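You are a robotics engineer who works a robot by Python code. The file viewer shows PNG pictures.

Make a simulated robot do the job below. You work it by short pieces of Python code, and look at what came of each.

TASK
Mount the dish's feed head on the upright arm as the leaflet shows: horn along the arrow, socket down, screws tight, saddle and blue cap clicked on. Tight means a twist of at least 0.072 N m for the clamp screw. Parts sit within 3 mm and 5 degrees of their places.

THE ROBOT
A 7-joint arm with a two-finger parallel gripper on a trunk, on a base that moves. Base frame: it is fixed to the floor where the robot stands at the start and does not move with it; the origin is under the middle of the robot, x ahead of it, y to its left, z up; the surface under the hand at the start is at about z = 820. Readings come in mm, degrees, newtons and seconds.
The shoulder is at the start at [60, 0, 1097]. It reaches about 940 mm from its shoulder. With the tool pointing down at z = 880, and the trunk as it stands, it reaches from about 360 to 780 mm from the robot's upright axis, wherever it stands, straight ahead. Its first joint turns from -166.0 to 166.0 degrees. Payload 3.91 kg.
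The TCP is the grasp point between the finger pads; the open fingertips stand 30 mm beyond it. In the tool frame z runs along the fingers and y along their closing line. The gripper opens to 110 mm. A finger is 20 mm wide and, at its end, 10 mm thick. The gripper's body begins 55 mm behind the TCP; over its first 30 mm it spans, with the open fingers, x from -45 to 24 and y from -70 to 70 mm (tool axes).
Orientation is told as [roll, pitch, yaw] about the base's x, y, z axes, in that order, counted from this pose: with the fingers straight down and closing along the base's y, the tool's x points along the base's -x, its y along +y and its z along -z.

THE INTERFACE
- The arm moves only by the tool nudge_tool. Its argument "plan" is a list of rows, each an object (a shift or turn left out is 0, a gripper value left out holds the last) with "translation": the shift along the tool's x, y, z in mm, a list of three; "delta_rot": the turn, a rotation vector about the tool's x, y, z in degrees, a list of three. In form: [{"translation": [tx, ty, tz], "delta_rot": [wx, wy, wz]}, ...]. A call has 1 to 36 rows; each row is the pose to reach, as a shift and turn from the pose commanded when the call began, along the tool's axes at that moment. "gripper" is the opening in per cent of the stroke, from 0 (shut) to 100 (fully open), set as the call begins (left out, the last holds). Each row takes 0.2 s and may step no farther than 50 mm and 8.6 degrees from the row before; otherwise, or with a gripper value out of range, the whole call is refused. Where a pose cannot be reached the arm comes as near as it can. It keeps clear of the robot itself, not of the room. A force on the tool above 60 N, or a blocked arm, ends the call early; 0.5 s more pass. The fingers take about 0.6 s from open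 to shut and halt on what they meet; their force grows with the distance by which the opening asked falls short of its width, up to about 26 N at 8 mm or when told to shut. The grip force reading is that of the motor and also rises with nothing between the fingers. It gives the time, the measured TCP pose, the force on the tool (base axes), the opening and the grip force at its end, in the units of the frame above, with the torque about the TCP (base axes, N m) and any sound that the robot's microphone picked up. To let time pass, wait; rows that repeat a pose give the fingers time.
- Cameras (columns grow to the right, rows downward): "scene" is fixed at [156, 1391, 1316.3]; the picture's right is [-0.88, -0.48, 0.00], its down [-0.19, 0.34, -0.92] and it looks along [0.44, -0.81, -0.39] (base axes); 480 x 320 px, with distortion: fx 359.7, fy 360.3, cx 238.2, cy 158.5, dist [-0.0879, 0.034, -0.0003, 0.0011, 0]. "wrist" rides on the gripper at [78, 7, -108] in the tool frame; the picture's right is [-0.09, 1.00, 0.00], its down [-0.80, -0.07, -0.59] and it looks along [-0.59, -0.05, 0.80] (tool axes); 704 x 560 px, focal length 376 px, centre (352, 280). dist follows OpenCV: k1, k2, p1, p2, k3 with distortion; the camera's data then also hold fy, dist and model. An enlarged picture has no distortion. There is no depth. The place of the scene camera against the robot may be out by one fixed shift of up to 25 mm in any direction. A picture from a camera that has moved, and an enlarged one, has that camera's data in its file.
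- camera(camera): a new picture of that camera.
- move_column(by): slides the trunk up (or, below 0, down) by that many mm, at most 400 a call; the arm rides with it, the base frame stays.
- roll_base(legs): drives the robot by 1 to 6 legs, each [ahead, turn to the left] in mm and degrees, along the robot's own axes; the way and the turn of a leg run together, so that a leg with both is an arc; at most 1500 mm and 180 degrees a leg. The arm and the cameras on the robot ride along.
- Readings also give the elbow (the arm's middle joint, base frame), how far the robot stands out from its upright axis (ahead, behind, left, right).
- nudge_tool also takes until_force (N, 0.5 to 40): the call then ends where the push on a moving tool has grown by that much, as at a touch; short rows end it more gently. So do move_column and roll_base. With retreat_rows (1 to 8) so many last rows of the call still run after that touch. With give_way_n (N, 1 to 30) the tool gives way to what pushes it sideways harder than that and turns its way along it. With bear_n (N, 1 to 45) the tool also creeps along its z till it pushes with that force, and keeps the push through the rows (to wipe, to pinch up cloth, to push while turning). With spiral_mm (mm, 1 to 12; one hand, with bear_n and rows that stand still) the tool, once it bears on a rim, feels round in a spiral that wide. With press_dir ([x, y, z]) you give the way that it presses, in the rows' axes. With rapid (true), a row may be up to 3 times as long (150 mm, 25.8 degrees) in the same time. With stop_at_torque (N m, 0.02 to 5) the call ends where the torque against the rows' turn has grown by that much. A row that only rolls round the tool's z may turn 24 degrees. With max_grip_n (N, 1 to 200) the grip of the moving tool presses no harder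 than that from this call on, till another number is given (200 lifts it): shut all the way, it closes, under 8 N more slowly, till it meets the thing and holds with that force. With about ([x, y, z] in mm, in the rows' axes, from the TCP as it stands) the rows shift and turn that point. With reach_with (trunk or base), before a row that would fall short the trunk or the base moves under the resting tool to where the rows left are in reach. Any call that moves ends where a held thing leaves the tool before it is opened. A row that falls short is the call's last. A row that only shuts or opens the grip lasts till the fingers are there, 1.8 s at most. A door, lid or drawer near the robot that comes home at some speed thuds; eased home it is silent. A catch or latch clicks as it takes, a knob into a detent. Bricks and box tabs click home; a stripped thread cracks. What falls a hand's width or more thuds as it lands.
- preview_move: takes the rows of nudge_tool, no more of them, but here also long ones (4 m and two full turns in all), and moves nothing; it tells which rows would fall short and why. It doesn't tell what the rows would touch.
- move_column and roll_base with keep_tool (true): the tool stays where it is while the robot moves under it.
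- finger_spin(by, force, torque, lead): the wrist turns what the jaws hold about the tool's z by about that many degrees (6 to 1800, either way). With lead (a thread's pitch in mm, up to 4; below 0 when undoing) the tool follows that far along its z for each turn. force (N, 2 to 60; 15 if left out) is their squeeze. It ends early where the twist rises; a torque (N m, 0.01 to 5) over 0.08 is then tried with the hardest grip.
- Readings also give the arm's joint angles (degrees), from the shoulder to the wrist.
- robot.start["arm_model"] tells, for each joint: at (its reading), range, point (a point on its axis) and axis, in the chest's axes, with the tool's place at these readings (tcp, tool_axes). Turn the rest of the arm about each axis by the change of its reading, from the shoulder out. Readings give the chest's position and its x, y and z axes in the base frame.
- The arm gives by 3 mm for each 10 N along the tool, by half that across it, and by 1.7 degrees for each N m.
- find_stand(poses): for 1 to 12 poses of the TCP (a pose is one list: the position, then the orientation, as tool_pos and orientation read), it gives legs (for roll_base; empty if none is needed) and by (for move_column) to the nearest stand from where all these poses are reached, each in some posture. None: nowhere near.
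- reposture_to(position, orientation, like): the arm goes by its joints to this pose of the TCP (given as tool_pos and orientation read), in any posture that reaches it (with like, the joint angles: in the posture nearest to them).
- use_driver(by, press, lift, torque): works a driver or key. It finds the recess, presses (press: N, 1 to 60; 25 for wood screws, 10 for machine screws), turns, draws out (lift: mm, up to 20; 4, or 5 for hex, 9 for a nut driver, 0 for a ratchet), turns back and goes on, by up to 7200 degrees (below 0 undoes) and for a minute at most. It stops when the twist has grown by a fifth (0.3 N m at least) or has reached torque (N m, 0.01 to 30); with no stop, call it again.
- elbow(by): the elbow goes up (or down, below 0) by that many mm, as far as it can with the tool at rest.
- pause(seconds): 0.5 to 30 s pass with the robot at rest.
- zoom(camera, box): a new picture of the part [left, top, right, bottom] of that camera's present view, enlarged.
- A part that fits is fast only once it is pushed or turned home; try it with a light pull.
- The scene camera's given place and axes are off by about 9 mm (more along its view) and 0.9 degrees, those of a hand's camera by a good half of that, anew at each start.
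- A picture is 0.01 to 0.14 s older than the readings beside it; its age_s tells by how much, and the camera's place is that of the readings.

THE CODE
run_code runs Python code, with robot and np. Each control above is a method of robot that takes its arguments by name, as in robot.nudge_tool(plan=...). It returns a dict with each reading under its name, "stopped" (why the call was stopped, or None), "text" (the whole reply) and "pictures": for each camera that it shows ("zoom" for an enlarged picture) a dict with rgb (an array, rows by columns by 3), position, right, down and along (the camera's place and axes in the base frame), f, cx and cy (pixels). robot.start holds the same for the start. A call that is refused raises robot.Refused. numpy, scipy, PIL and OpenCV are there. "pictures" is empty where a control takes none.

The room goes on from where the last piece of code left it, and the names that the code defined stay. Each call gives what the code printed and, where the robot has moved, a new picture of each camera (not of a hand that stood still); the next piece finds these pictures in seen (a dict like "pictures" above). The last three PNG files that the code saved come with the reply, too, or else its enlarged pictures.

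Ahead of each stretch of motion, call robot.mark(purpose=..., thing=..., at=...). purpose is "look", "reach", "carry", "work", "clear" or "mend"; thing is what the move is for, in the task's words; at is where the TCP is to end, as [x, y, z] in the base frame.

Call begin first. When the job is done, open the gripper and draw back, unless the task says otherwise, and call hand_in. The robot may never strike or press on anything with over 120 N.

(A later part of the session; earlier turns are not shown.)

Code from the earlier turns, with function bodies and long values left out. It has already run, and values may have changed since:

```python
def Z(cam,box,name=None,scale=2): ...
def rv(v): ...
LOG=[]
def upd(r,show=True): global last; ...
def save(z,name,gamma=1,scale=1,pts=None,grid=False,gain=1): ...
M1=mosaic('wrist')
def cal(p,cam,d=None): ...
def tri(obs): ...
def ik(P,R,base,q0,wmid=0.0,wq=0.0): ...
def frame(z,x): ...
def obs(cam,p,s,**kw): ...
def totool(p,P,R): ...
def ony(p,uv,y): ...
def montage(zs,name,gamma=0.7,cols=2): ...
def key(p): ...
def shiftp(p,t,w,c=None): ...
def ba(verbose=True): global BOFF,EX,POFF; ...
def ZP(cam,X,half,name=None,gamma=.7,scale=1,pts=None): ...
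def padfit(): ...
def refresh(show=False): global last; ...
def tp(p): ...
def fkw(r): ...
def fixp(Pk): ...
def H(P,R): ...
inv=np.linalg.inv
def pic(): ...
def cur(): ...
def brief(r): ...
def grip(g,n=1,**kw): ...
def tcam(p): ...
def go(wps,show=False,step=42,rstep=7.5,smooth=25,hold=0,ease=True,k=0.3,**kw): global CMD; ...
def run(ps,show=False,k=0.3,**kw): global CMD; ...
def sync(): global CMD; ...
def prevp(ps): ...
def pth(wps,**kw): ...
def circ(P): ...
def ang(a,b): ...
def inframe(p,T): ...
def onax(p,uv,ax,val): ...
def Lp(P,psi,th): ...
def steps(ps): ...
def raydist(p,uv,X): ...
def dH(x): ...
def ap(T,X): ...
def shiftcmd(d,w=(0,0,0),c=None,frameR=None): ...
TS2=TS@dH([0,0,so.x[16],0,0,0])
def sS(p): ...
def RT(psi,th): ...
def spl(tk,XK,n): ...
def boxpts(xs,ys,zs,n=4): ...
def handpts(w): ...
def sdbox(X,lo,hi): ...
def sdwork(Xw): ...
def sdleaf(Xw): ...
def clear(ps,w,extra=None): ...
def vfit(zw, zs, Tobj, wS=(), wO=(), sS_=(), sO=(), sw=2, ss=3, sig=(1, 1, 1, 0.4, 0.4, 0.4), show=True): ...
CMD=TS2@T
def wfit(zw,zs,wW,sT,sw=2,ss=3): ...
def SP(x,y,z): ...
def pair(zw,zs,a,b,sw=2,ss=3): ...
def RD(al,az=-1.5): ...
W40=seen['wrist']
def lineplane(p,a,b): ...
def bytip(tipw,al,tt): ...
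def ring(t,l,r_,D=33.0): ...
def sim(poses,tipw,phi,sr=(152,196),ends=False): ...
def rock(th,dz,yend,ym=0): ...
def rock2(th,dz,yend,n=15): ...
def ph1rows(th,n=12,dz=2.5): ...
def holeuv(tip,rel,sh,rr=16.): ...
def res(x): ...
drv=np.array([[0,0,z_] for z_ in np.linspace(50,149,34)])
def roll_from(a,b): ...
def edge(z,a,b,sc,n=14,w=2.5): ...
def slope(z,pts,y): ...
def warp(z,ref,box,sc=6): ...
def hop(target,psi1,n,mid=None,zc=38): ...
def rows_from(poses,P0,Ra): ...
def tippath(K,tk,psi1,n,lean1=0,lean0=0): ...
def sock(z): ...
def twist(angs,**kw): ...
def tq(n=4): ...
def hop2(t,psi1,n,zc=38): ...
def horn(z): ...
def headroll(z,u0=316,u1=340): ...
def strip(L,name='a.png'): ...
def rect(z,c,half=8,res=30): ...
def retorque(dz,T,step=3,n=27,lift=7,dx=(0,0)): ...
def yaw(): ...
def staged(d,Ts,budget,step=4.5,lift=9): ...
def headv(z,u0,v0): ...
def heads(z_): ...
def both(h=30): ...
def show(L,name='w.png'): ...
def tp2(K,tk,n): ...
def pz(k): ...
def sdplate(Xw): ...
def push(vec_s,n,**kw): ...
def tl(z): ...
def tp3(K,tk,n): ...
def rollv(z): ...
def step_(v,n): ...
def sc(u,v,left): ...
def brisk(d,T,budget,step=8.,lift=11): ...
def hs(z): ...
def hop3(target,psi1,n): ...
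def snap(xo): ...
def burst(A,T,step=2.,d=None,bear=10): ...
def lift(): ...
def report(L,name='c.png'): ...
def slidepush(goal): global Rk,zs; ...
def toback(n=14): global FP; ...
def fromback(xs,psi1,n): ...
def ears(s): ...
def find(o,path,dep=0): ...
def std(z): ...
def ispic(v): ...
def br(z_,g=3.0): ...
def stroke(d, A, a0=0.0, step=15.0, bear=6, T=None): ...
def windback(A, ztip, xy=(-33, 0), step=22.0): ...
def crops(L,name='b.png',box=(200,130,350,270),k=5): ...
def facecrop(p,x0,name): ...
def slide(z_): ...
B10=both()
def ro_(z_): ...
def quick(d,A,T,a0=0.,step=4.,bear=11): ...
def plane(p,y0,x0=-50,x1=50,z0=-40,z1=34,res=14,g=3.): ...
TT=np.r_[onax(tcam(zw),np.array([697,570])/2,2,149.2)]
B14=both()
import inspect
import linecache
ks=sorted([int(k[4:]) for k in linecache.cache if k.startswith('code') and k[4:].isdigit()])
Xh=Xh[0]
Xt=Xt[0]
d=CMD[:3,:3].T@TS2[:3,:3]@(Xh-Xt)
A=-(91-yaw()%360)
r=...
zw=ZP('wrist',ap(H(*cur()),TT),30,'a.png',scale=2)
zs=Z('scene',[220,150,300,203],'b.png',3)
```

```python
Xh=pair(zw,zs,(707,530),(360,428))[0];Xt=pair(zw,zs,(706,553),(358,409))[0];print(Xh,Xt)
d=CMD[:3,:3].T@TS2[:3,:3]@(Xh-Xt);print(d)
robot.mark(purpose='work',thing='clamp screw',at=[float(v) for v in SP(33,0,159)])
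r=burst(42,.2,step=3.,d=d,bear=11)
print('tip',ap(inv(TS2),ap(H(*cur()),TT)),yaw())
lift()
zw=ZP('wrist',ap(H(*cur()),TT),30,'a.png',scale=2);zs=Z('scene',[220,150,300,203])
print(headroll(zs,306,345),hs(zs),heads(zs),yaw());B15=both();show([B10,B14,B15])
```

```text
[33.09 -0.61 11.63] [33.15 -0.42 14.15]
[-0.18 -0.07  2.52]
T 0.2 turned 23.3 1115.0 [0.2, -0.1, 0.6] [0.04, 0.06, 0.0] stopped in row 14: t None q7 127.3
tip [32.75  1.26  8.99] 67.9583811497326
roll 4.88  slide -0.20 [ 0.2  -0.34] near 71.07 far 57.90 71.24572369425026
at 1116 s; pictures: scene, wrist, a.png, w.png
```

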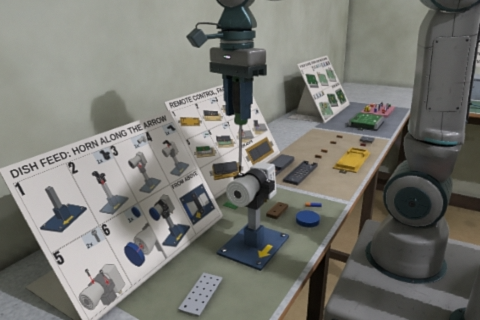

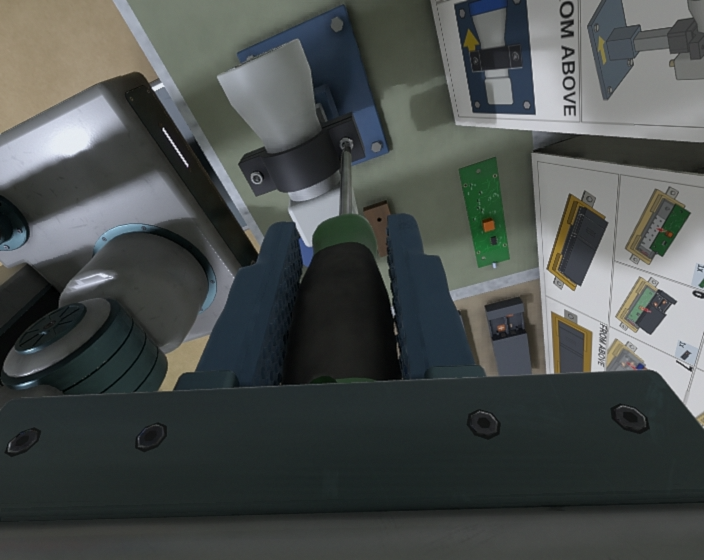

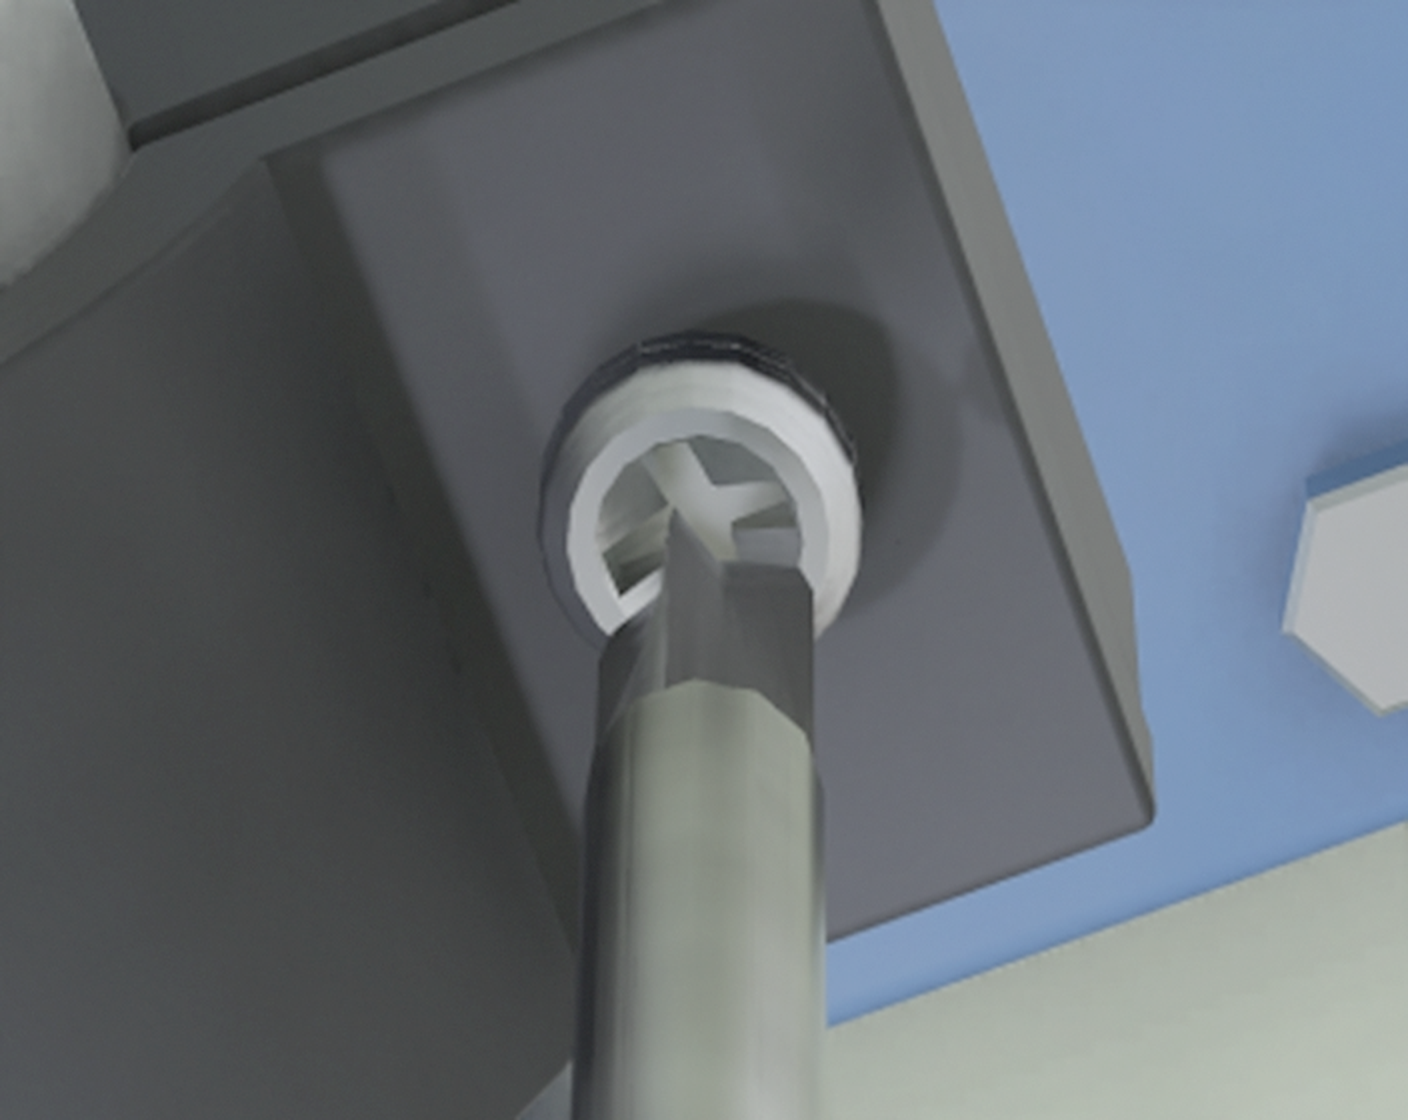

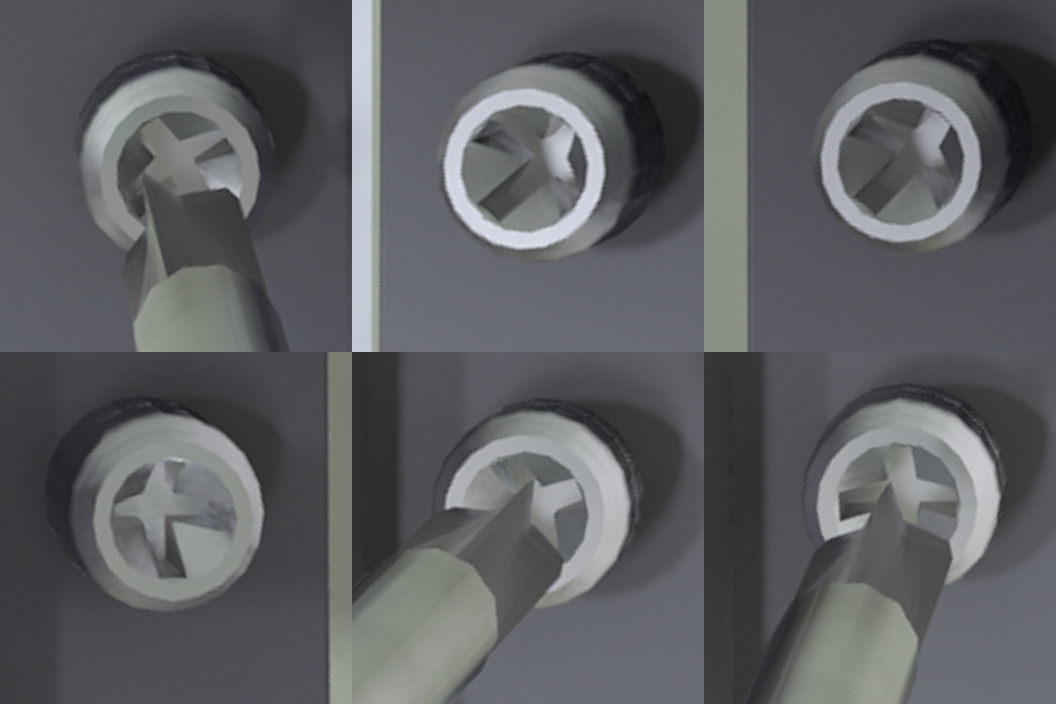

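```python
TT=np.r_[onax(tcam(zw),np.array([706,582])/2,2,149.2)];print(TT)
sync();ps=hop([-33,-0.5,15.5],123,11);a=clear(ps,33.2,drv);print(steps(ps),a[:,0].min());pr=prevp(ps);assert 'every row' in pr['text'] and a[:,0].min()>6
robot.mark(purpose='reach',thing='clamp screw',at=[float(v) for v in ps[-1][0]])
r=run(ps,k=1)
zw=ZP('wrist',ap(H(*cur()),TT),30,'a.png',scale=2);zs=Z('scene',[220,150,300,203],'b.png',3)
print(headroll(zs,306,345),hs(zs),heads(zs),yaw());B16=both();show([B10,B15,B16])
```

```text
[ -1.4   -1.07 149.2 ]
clearance work/leaflet/table [ 11.89 164.55 174.37] [ 9  0 10]
(np.float64(15.070305315387515), np.float64(5.17542763057499)) 11.885165800204142
11 every row is in reach
t 1118.4 pos [ 440.29  773.98 1144.05] ori [  11.97    0.04 -146.43] F [-0.6, -0.1, -0.2] T [-0.02, 0.02, -0.03] w 33.0 g 26.3 stop None {}
  q [-2.3, -15.1, 16.5, 111.2, 4.4, 83.1, 72.6] elbow [98.0, 673.9, 1351.1] chest z 975.5
roll 4.85  slide -0.19 [ 0.2  -0.34] near 71.07 far 57.90 123.22435769146477
at 1118 s; pictures: scene, wrist, a.png, b.png, w.png
```

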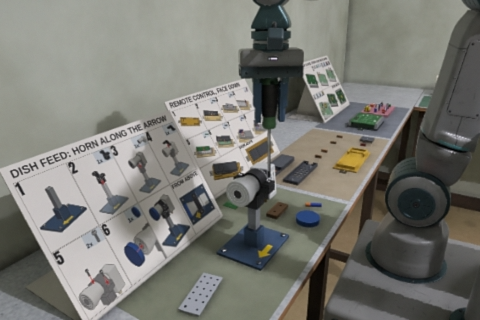

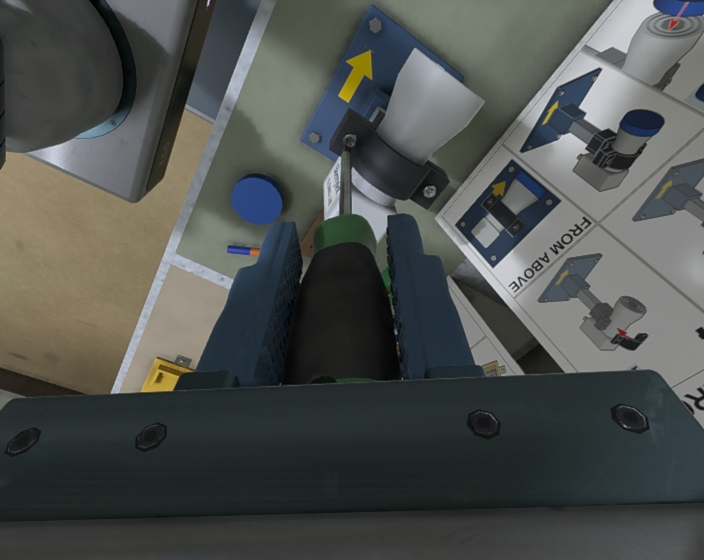

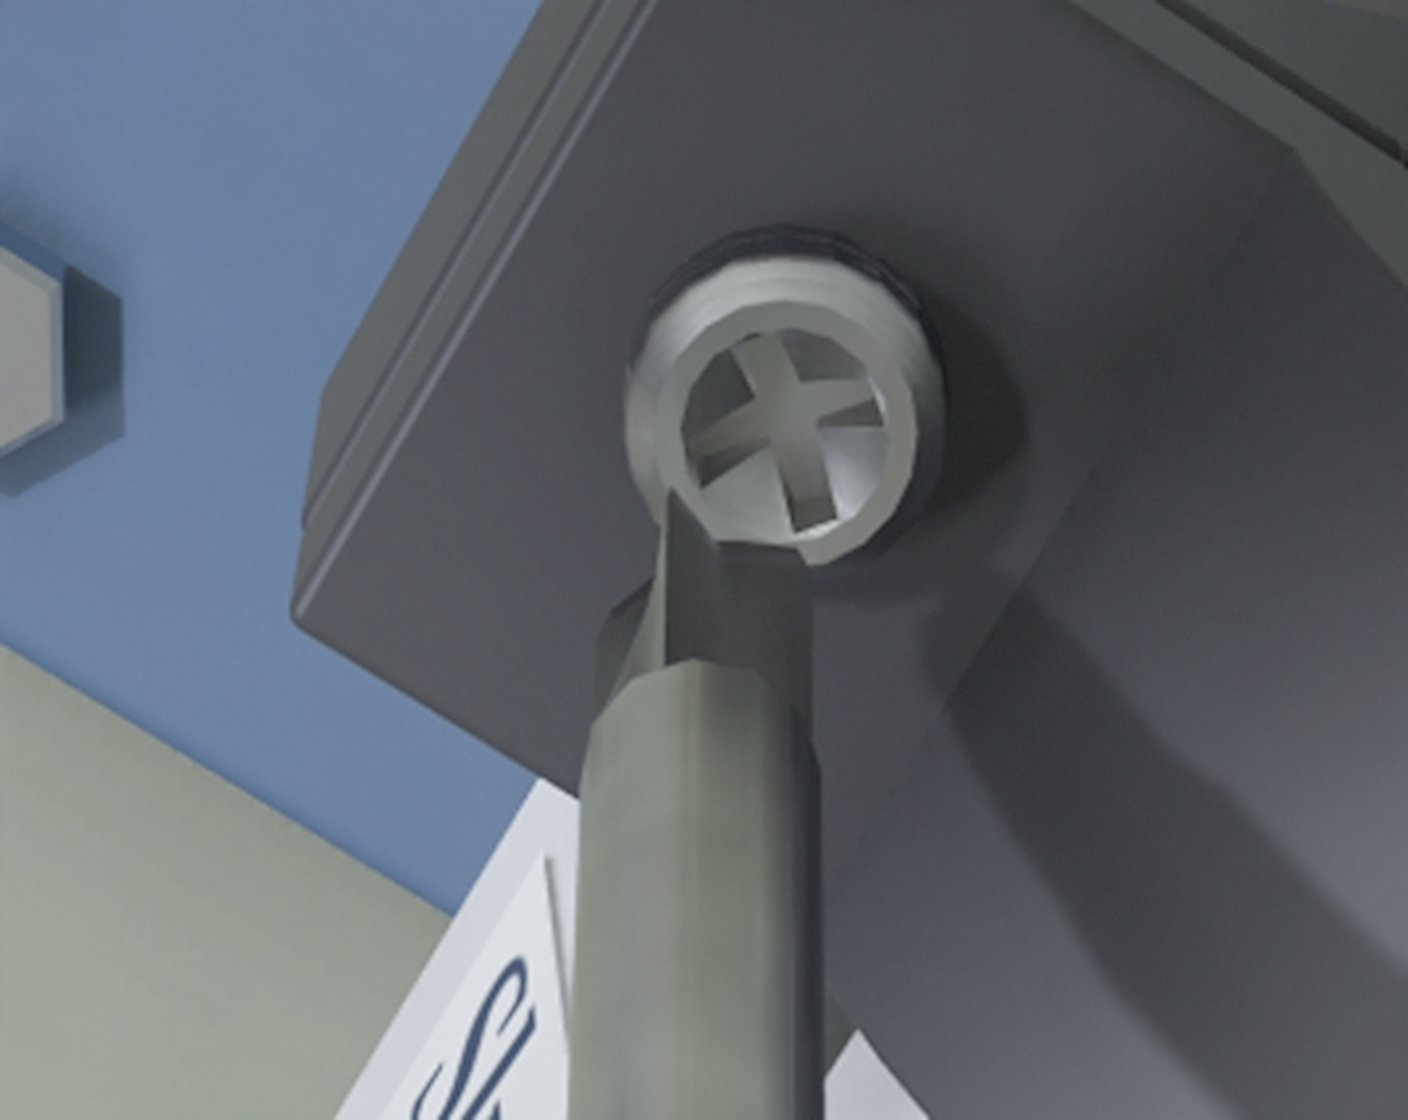

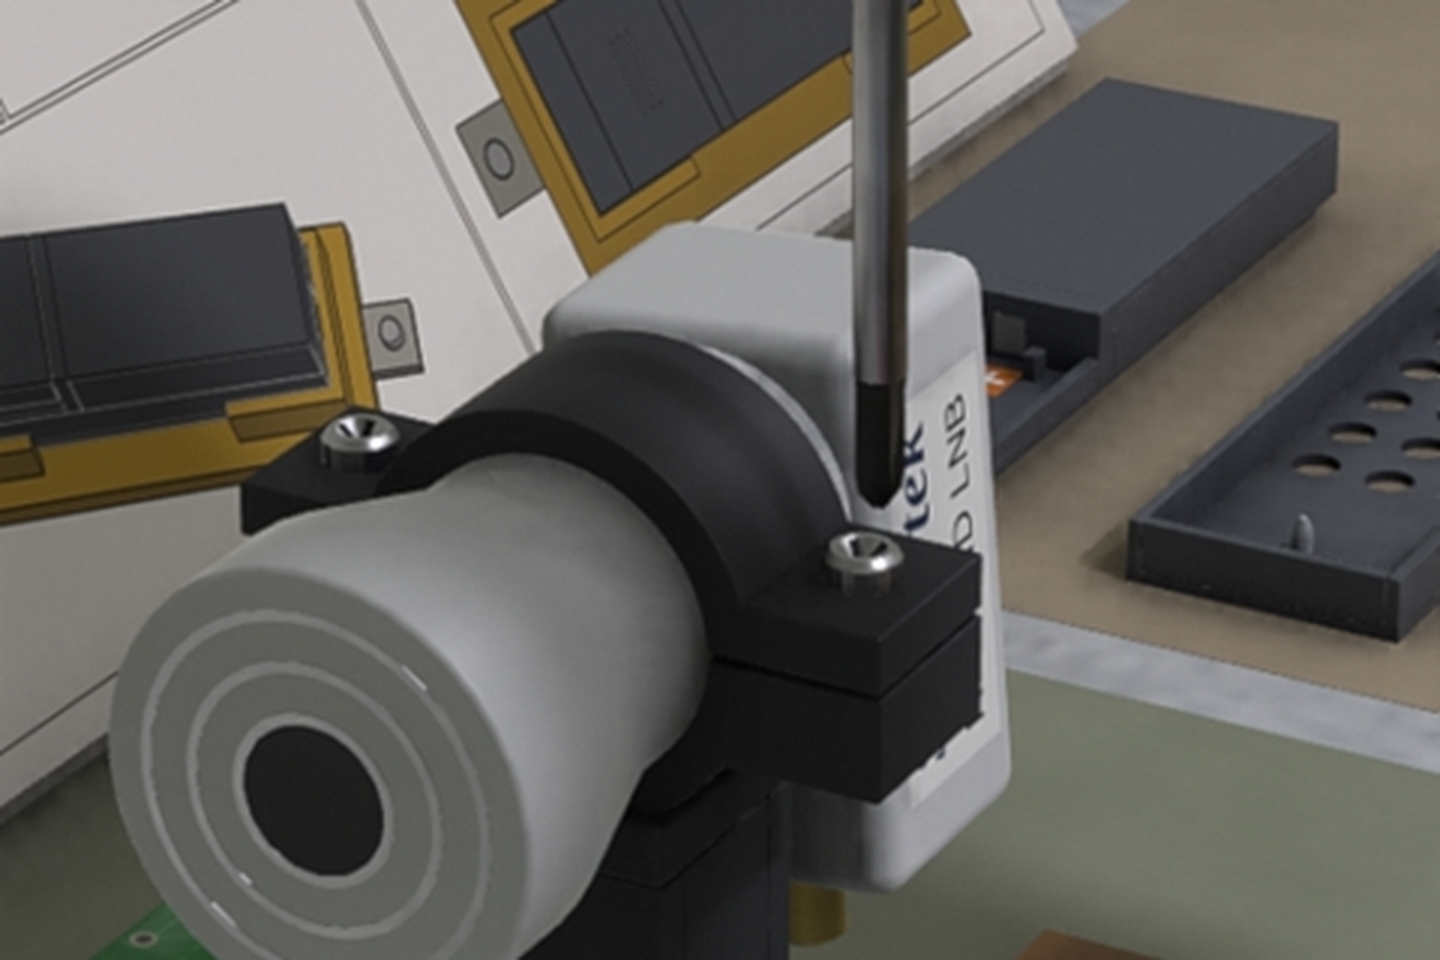

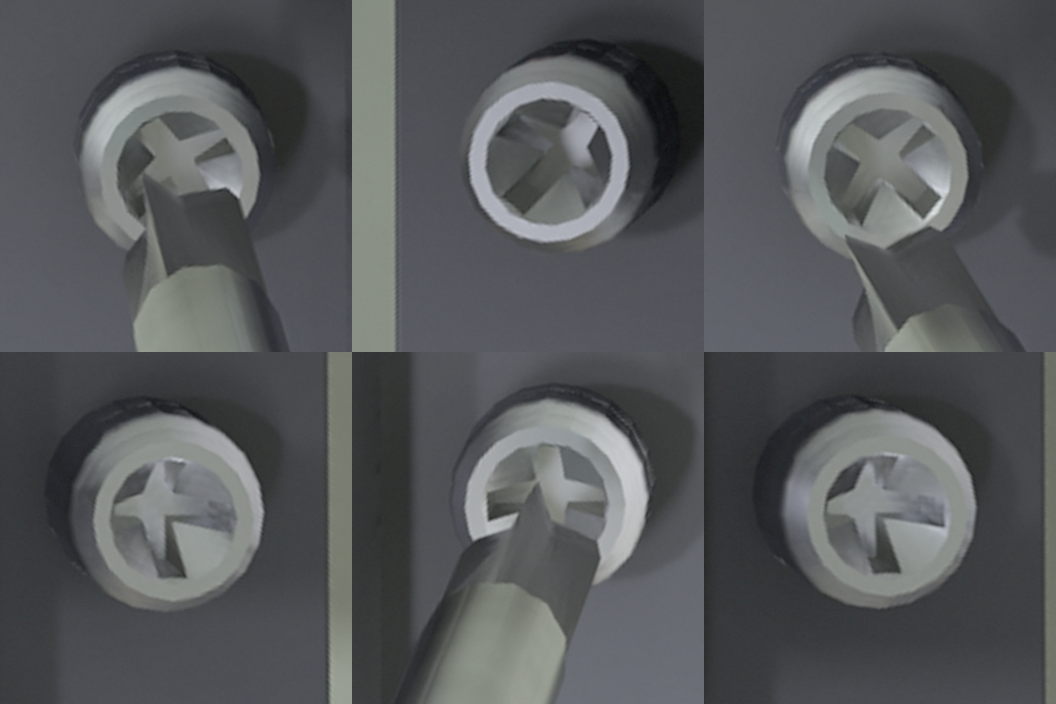

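```python
Xh=pair(zw,zs,(786,435),(863,549))[0];Xt=pair(zw,zs,(704,560),(880,505))[0];print(Xh,Xt)
d=CMD[:3,:3].T@TS2[:3,:3]@(Xh-Xt);print(d)
robot.mark(purpose='work',thing='clamp screw',at=[float(v) for v in SP(-33,0,159)])
y0=yaw();base=[float(d[0]),float(d[1]),float(d[2]+3)];a0=4.
rows=[dict(translation=[base[0],base[1],base[2]*t],delta_rot=[0,0,a0]) for t in (.15,.5,.85,1,1)]
rows+=[dict(translation=base,delta_rot=[0,0,float(a0+3*i)]) for i in range(1,19)]
r=upd(robot.nudge_tool(plan=rows,about=[float(v) for v in TT],bear_n=11,stop_at_torque=.2),False)
print('turned',y0-yaw(),r['t'],r['force'],r['ft_torque'],r['stopped'],r.get('heard'),'tip',ap(inv(TS2),ap(H(*cur()),TT)),yaw())
lift()
zw=ZP('wrist',ap(H(*cur()),TT),30,'a.png',scale=2);zs=Z('scene',[220,150,300,203])
print(headroll(zs,306,345),hs(zs),heads(zs),yaw());B17=both();show([B10,B16,B17])
```

```text
[-32.85  -0.04  11.47] [-33.57  -2.9   15.91]
[1.87 2.27 4.44]
turned 46.26237052133875 1125.1 [-0.2, 0.2, 0.8] [-0.02, 0.19, 0.03] stopped in row 20: the torque grew by the amount asked; the commanded pose is now the measured one None tip [-34.04   0.25   8.85] 76.90786530938185
roll 4.74  slide -0.35 [ 0.02 -0.89] near 71.10 far 57.88 79.72385747076926
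at 1126 s; pictures: scene, wrist, a.png, w.png
```

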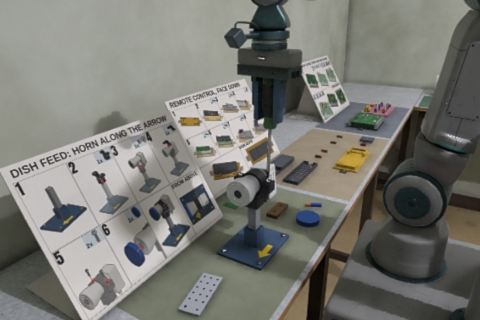

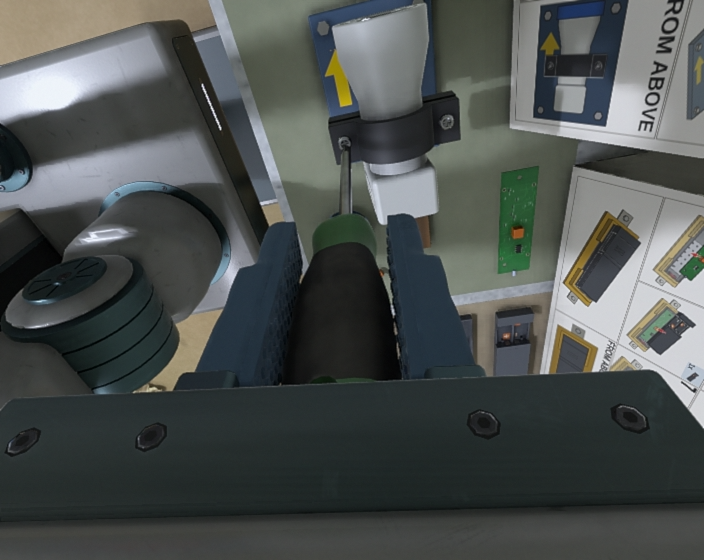

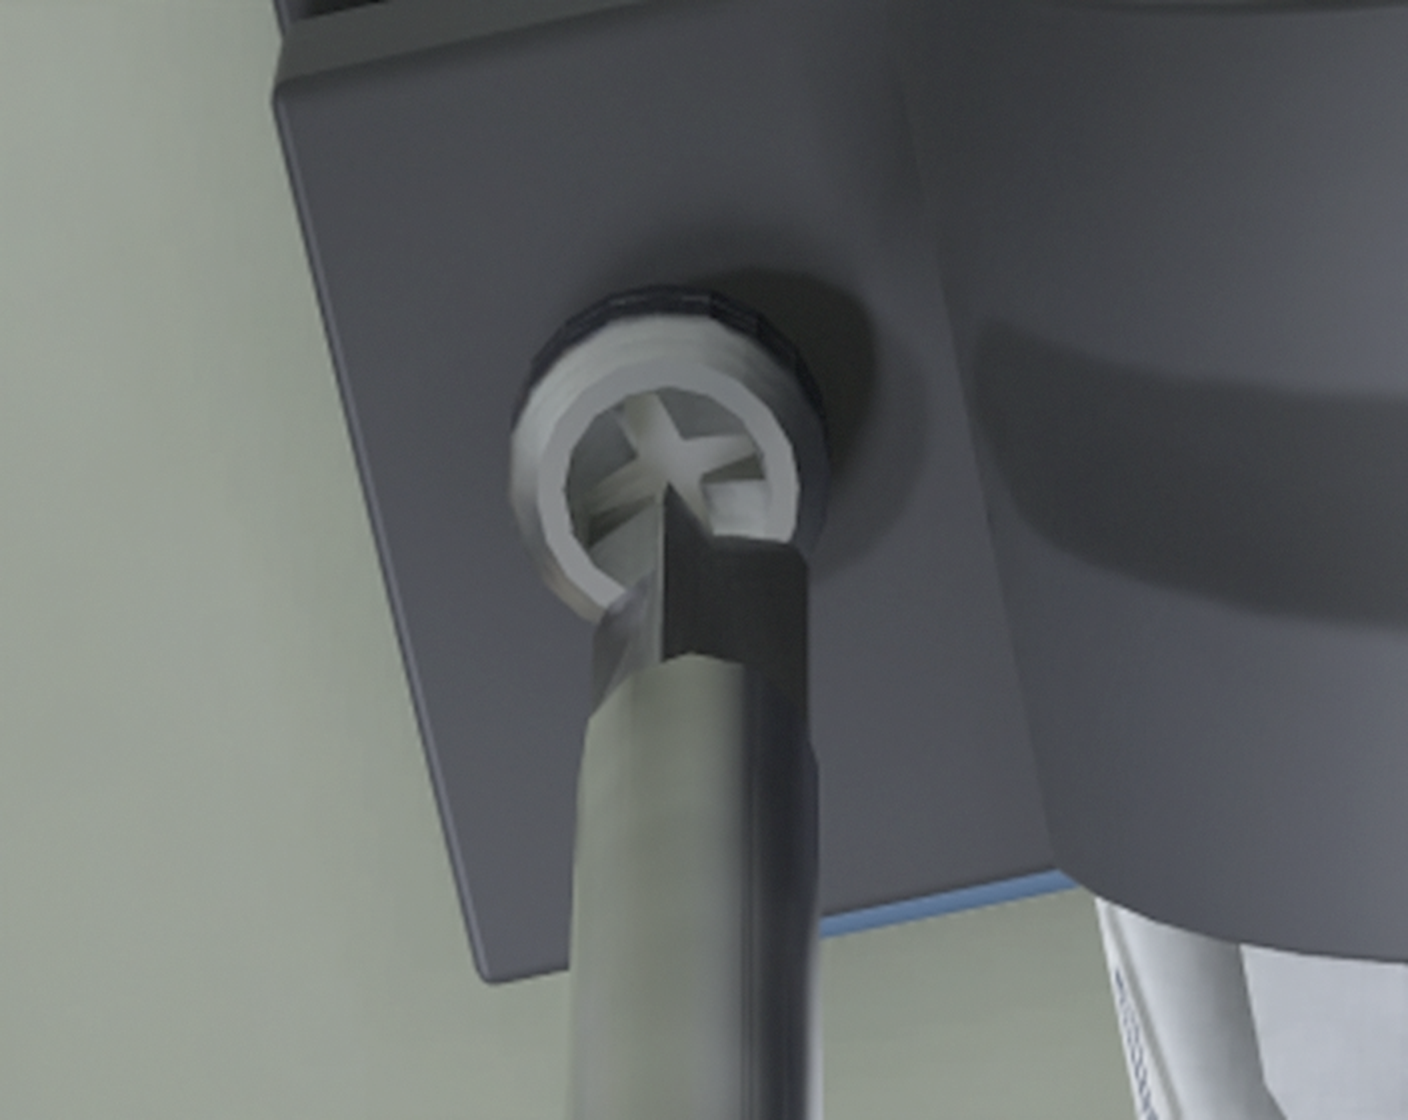

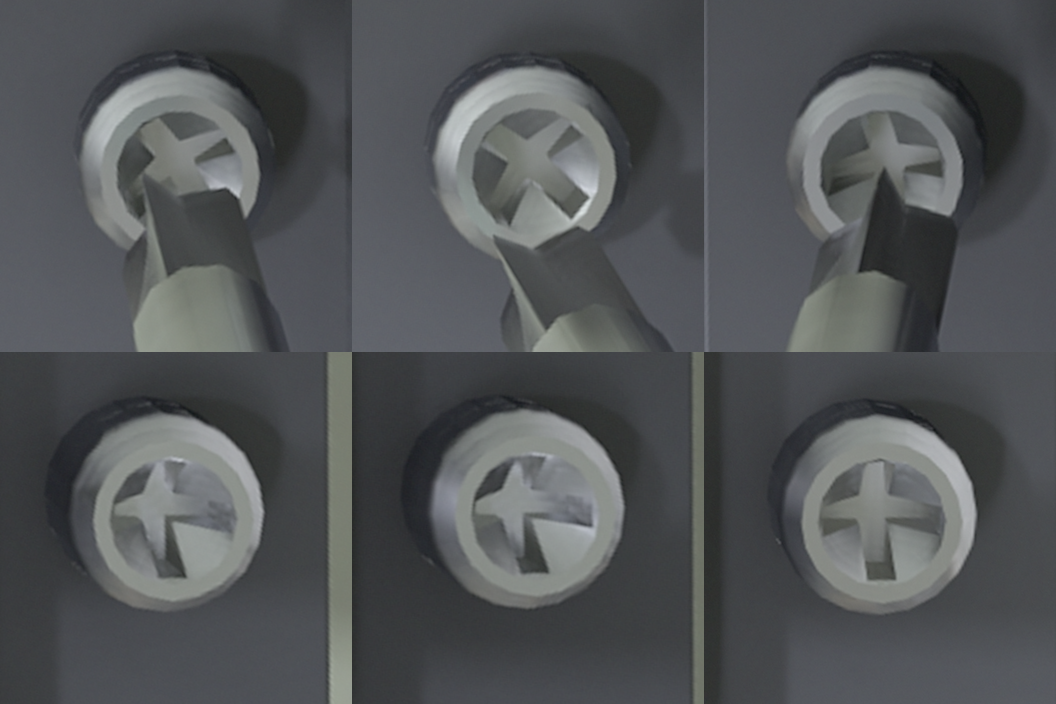

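```python
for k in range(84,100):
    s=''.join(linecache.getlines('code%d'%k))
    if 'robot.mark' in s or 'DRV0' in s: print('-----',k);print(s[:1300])
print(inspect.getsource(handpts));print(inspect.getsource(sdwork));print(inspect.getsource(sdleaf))
z=Z('scene',[0,0,480,320],'a.png',3)
z=Z('scene',[230,30,320,150],'b.png',2)
```

```text
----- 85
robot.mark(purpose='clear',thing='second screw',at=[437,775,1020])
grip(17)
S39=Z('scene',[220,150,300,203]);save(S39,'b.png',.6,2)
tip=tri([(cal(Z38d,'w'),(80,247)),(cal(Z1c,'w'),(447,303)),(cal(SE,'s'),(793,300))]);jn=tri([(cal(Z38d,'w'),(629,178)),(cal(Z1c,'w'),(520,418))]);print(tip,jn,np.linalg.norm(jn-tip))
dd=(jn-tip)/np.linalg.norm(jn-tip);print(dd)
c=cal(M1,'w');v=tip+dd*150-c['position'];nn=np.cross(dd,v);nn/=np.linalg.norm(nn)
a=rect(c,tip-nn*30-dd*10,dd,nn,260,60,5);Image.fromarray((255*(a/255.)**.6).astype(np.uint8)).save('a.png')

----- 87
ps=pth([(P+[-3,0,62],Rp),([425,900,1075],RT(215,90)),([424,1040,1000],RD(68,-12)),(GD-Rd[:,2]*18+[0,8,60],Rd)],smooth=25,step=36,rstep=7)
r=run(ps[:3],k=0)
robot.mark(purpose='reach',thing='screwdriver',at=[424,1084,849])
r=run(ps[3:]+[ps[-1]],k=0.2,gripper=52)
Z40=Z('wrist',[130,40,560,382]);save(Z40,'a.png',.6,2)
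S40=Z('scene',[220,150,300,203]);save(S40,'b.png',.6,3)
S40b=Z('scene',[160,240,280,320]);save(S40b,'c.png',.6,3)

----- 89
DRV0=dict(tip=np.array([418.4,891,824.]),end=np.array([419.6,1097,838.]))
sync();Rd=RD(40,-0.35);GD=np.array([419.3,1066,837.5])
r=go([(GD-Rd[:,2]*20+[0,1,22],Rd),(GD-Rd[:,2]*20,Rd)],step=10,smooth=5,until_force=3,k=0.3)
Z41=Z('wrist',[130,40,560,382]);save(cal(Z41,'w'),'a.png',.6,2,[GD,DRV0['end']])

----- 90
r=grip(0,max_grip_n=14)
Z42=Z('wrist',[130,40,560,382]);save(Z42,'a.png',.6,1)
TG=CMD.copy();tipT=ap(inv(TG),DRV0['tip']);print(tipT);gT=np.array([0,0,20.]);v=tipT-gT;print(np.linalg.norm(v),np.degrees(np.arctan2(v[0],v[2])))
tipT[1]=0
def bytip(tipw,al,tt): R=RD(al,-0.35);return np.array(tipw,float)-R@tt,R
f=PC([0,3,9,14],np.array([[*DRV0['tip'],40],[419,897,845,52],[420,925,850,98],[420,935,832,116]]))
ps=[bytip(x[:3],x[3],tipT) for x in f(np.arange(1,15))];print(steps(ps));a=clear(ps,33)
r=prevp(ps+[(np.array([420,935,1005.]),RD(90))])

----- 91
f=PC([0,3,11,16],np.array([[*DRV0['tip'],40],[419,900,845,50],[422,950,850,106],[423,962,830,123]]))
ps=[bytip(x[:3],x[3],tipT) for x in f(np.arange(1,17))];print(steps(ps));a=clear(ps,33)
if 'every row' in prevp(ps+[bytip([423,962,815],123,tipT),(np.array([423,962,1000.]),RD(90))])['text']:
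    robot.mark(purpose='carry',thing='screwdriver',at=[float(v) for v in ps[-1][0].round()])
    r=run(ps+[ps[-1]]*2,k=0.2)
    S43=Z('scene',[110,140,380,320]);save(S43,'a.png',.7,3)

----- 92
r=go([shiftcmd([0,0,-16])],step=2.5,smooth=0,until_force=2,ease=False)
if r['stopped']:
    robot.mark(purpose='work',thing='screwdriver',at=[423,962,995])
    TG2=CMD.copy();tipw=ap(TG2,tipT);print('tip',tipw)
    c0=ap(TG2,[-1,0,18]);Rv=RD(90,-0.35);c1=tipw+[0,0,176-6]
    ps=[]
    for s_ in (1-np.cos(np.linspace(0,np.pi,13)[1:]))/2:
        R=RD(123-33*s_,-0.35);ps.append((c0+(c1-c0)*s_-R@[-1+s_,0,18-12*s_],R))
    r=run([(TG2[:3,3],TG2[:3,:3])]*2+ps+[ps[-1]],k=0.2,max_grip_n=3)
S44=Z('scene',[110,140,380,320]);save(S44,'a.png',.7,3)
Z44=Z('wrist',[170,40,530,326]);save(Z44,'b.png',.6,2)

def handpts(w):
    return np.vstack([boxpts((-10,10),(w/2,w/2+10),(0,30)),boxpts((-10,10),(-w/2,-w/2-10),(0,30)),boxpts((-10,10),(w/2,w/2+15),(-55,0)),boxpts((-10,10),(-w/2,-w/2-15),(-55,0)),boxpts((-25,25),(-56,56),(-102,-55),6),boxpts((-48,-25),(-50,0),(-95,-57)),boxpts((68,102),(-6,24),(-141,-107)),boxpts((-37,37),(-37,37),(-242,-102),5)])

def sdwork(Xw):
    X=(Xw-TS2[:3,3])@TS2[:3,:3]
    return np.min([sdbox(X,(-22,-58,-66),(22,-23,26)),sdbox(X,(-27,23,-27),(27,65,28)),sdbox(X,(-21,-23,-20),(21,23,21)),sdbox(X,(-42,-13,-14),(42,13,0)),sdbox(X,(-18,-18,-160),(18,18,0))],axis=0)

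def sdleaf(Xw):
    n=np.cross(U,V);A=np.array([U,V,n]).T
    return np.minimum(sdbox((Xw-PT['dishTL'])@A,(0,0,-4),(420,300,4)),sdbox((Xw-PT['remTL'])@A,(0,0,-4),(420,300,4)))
at 1126 s; pictures: a.png, b.png
```

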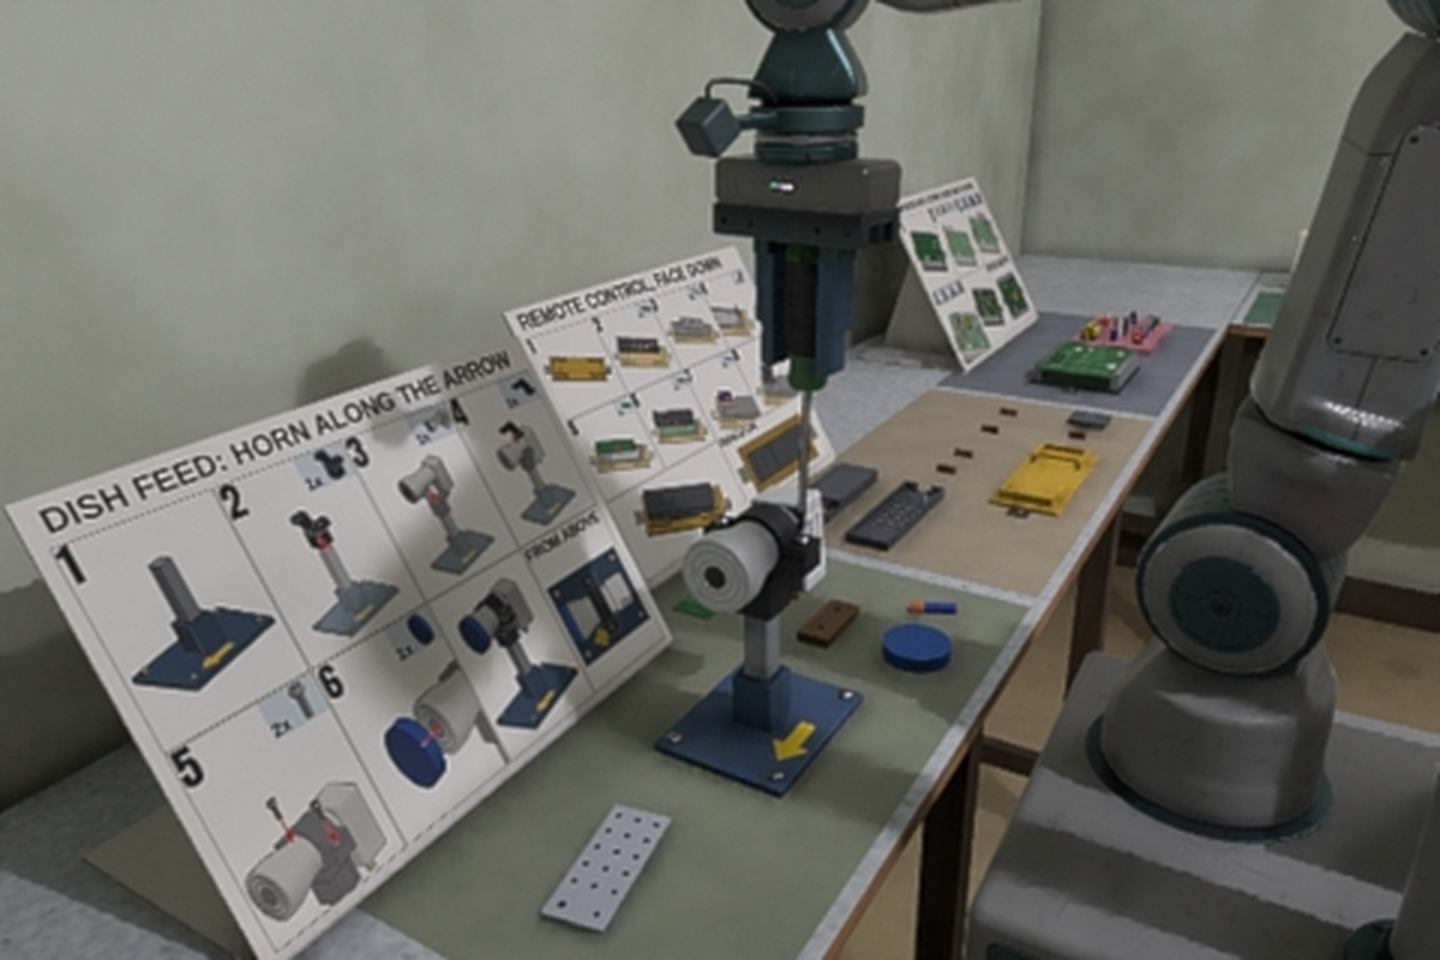

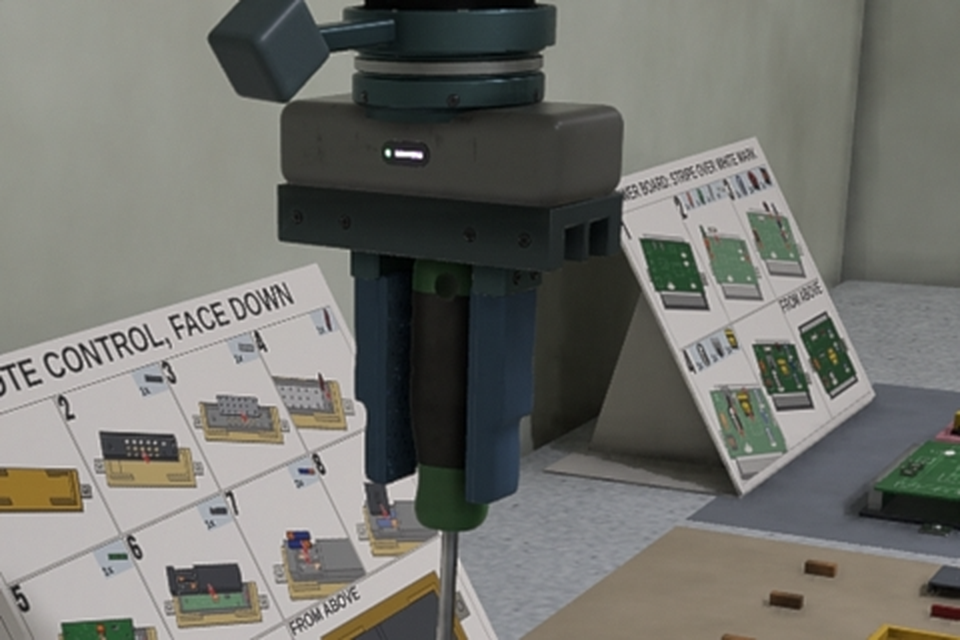

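```python
c=[]
def cov(p,X):
    D=np.array(X,float)-np.array(p['position']);z=D@np.array(p['along'])
    if z<=0: return None
    u=p['cx']+p['f']*(D@np.array(p['right']))/z;v=p['cy']+p['f']*(D@np.array(p['down']))/z
    h,w=p['rgb'].shape[:2]
    return (round(u),round(v),round(z)) if 0<u<w and 0<v<h else None
allp={k:v for k,v in list(globals().items()) if isinstance(v,dict) and 'rgb' in v and 'position' in v}
for i,l in enumerate(LOG):
    for k,v in (l.get('pictures') or {}).items(): allp['LOG%d_%s'%(i,k)]=v
for k,v in robot.start['pictures'].items(): allp['start_'+k]=v
for k,v in allp.items():
    a=[cov(v,[419,y,820]) for y in (1120,1200,1300,1400)]
    if any(a): print(k,a)
```

```text
W1 [(387, 231, 970), (397, 245, 1036), (407, 260, 1119), (417, 273, 1202)]
Z1c [(594, 512, 970), None, None, None]
M1 [(1548, 923, 970), (1587, 980, 1036), (1630, 1040, 1119), (1666, 1093, 1202)]
w1 [(386, 230, 957), (395, 245, 1024), (406, 260, 1107), (415, 273, 1190)]
cw [(683, 104, 389), None, None, None]
Z40 [(395, 527, 212), None, None, None]
W40 [(371, 362, 212), (385, 521, 193), None, None]
Z44 [(397, 509, 367), None, None, None]
pw [(674, 103, 402), None, None, None]
at 1126 s; pictures: none, as the robot has not moved
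```

```python
pts=[[x,y,820] for y in (900,1000,1100,1200,1300,1400) for x in (360,419,480)]
save(cal(M1,'w'),'a.png',.7,.6,pts)
save(cal(W40,'w'),'b.png',.7,1.5,pts[:12])
```

```text
at 1126 s; pictures: a.png, b.png
```

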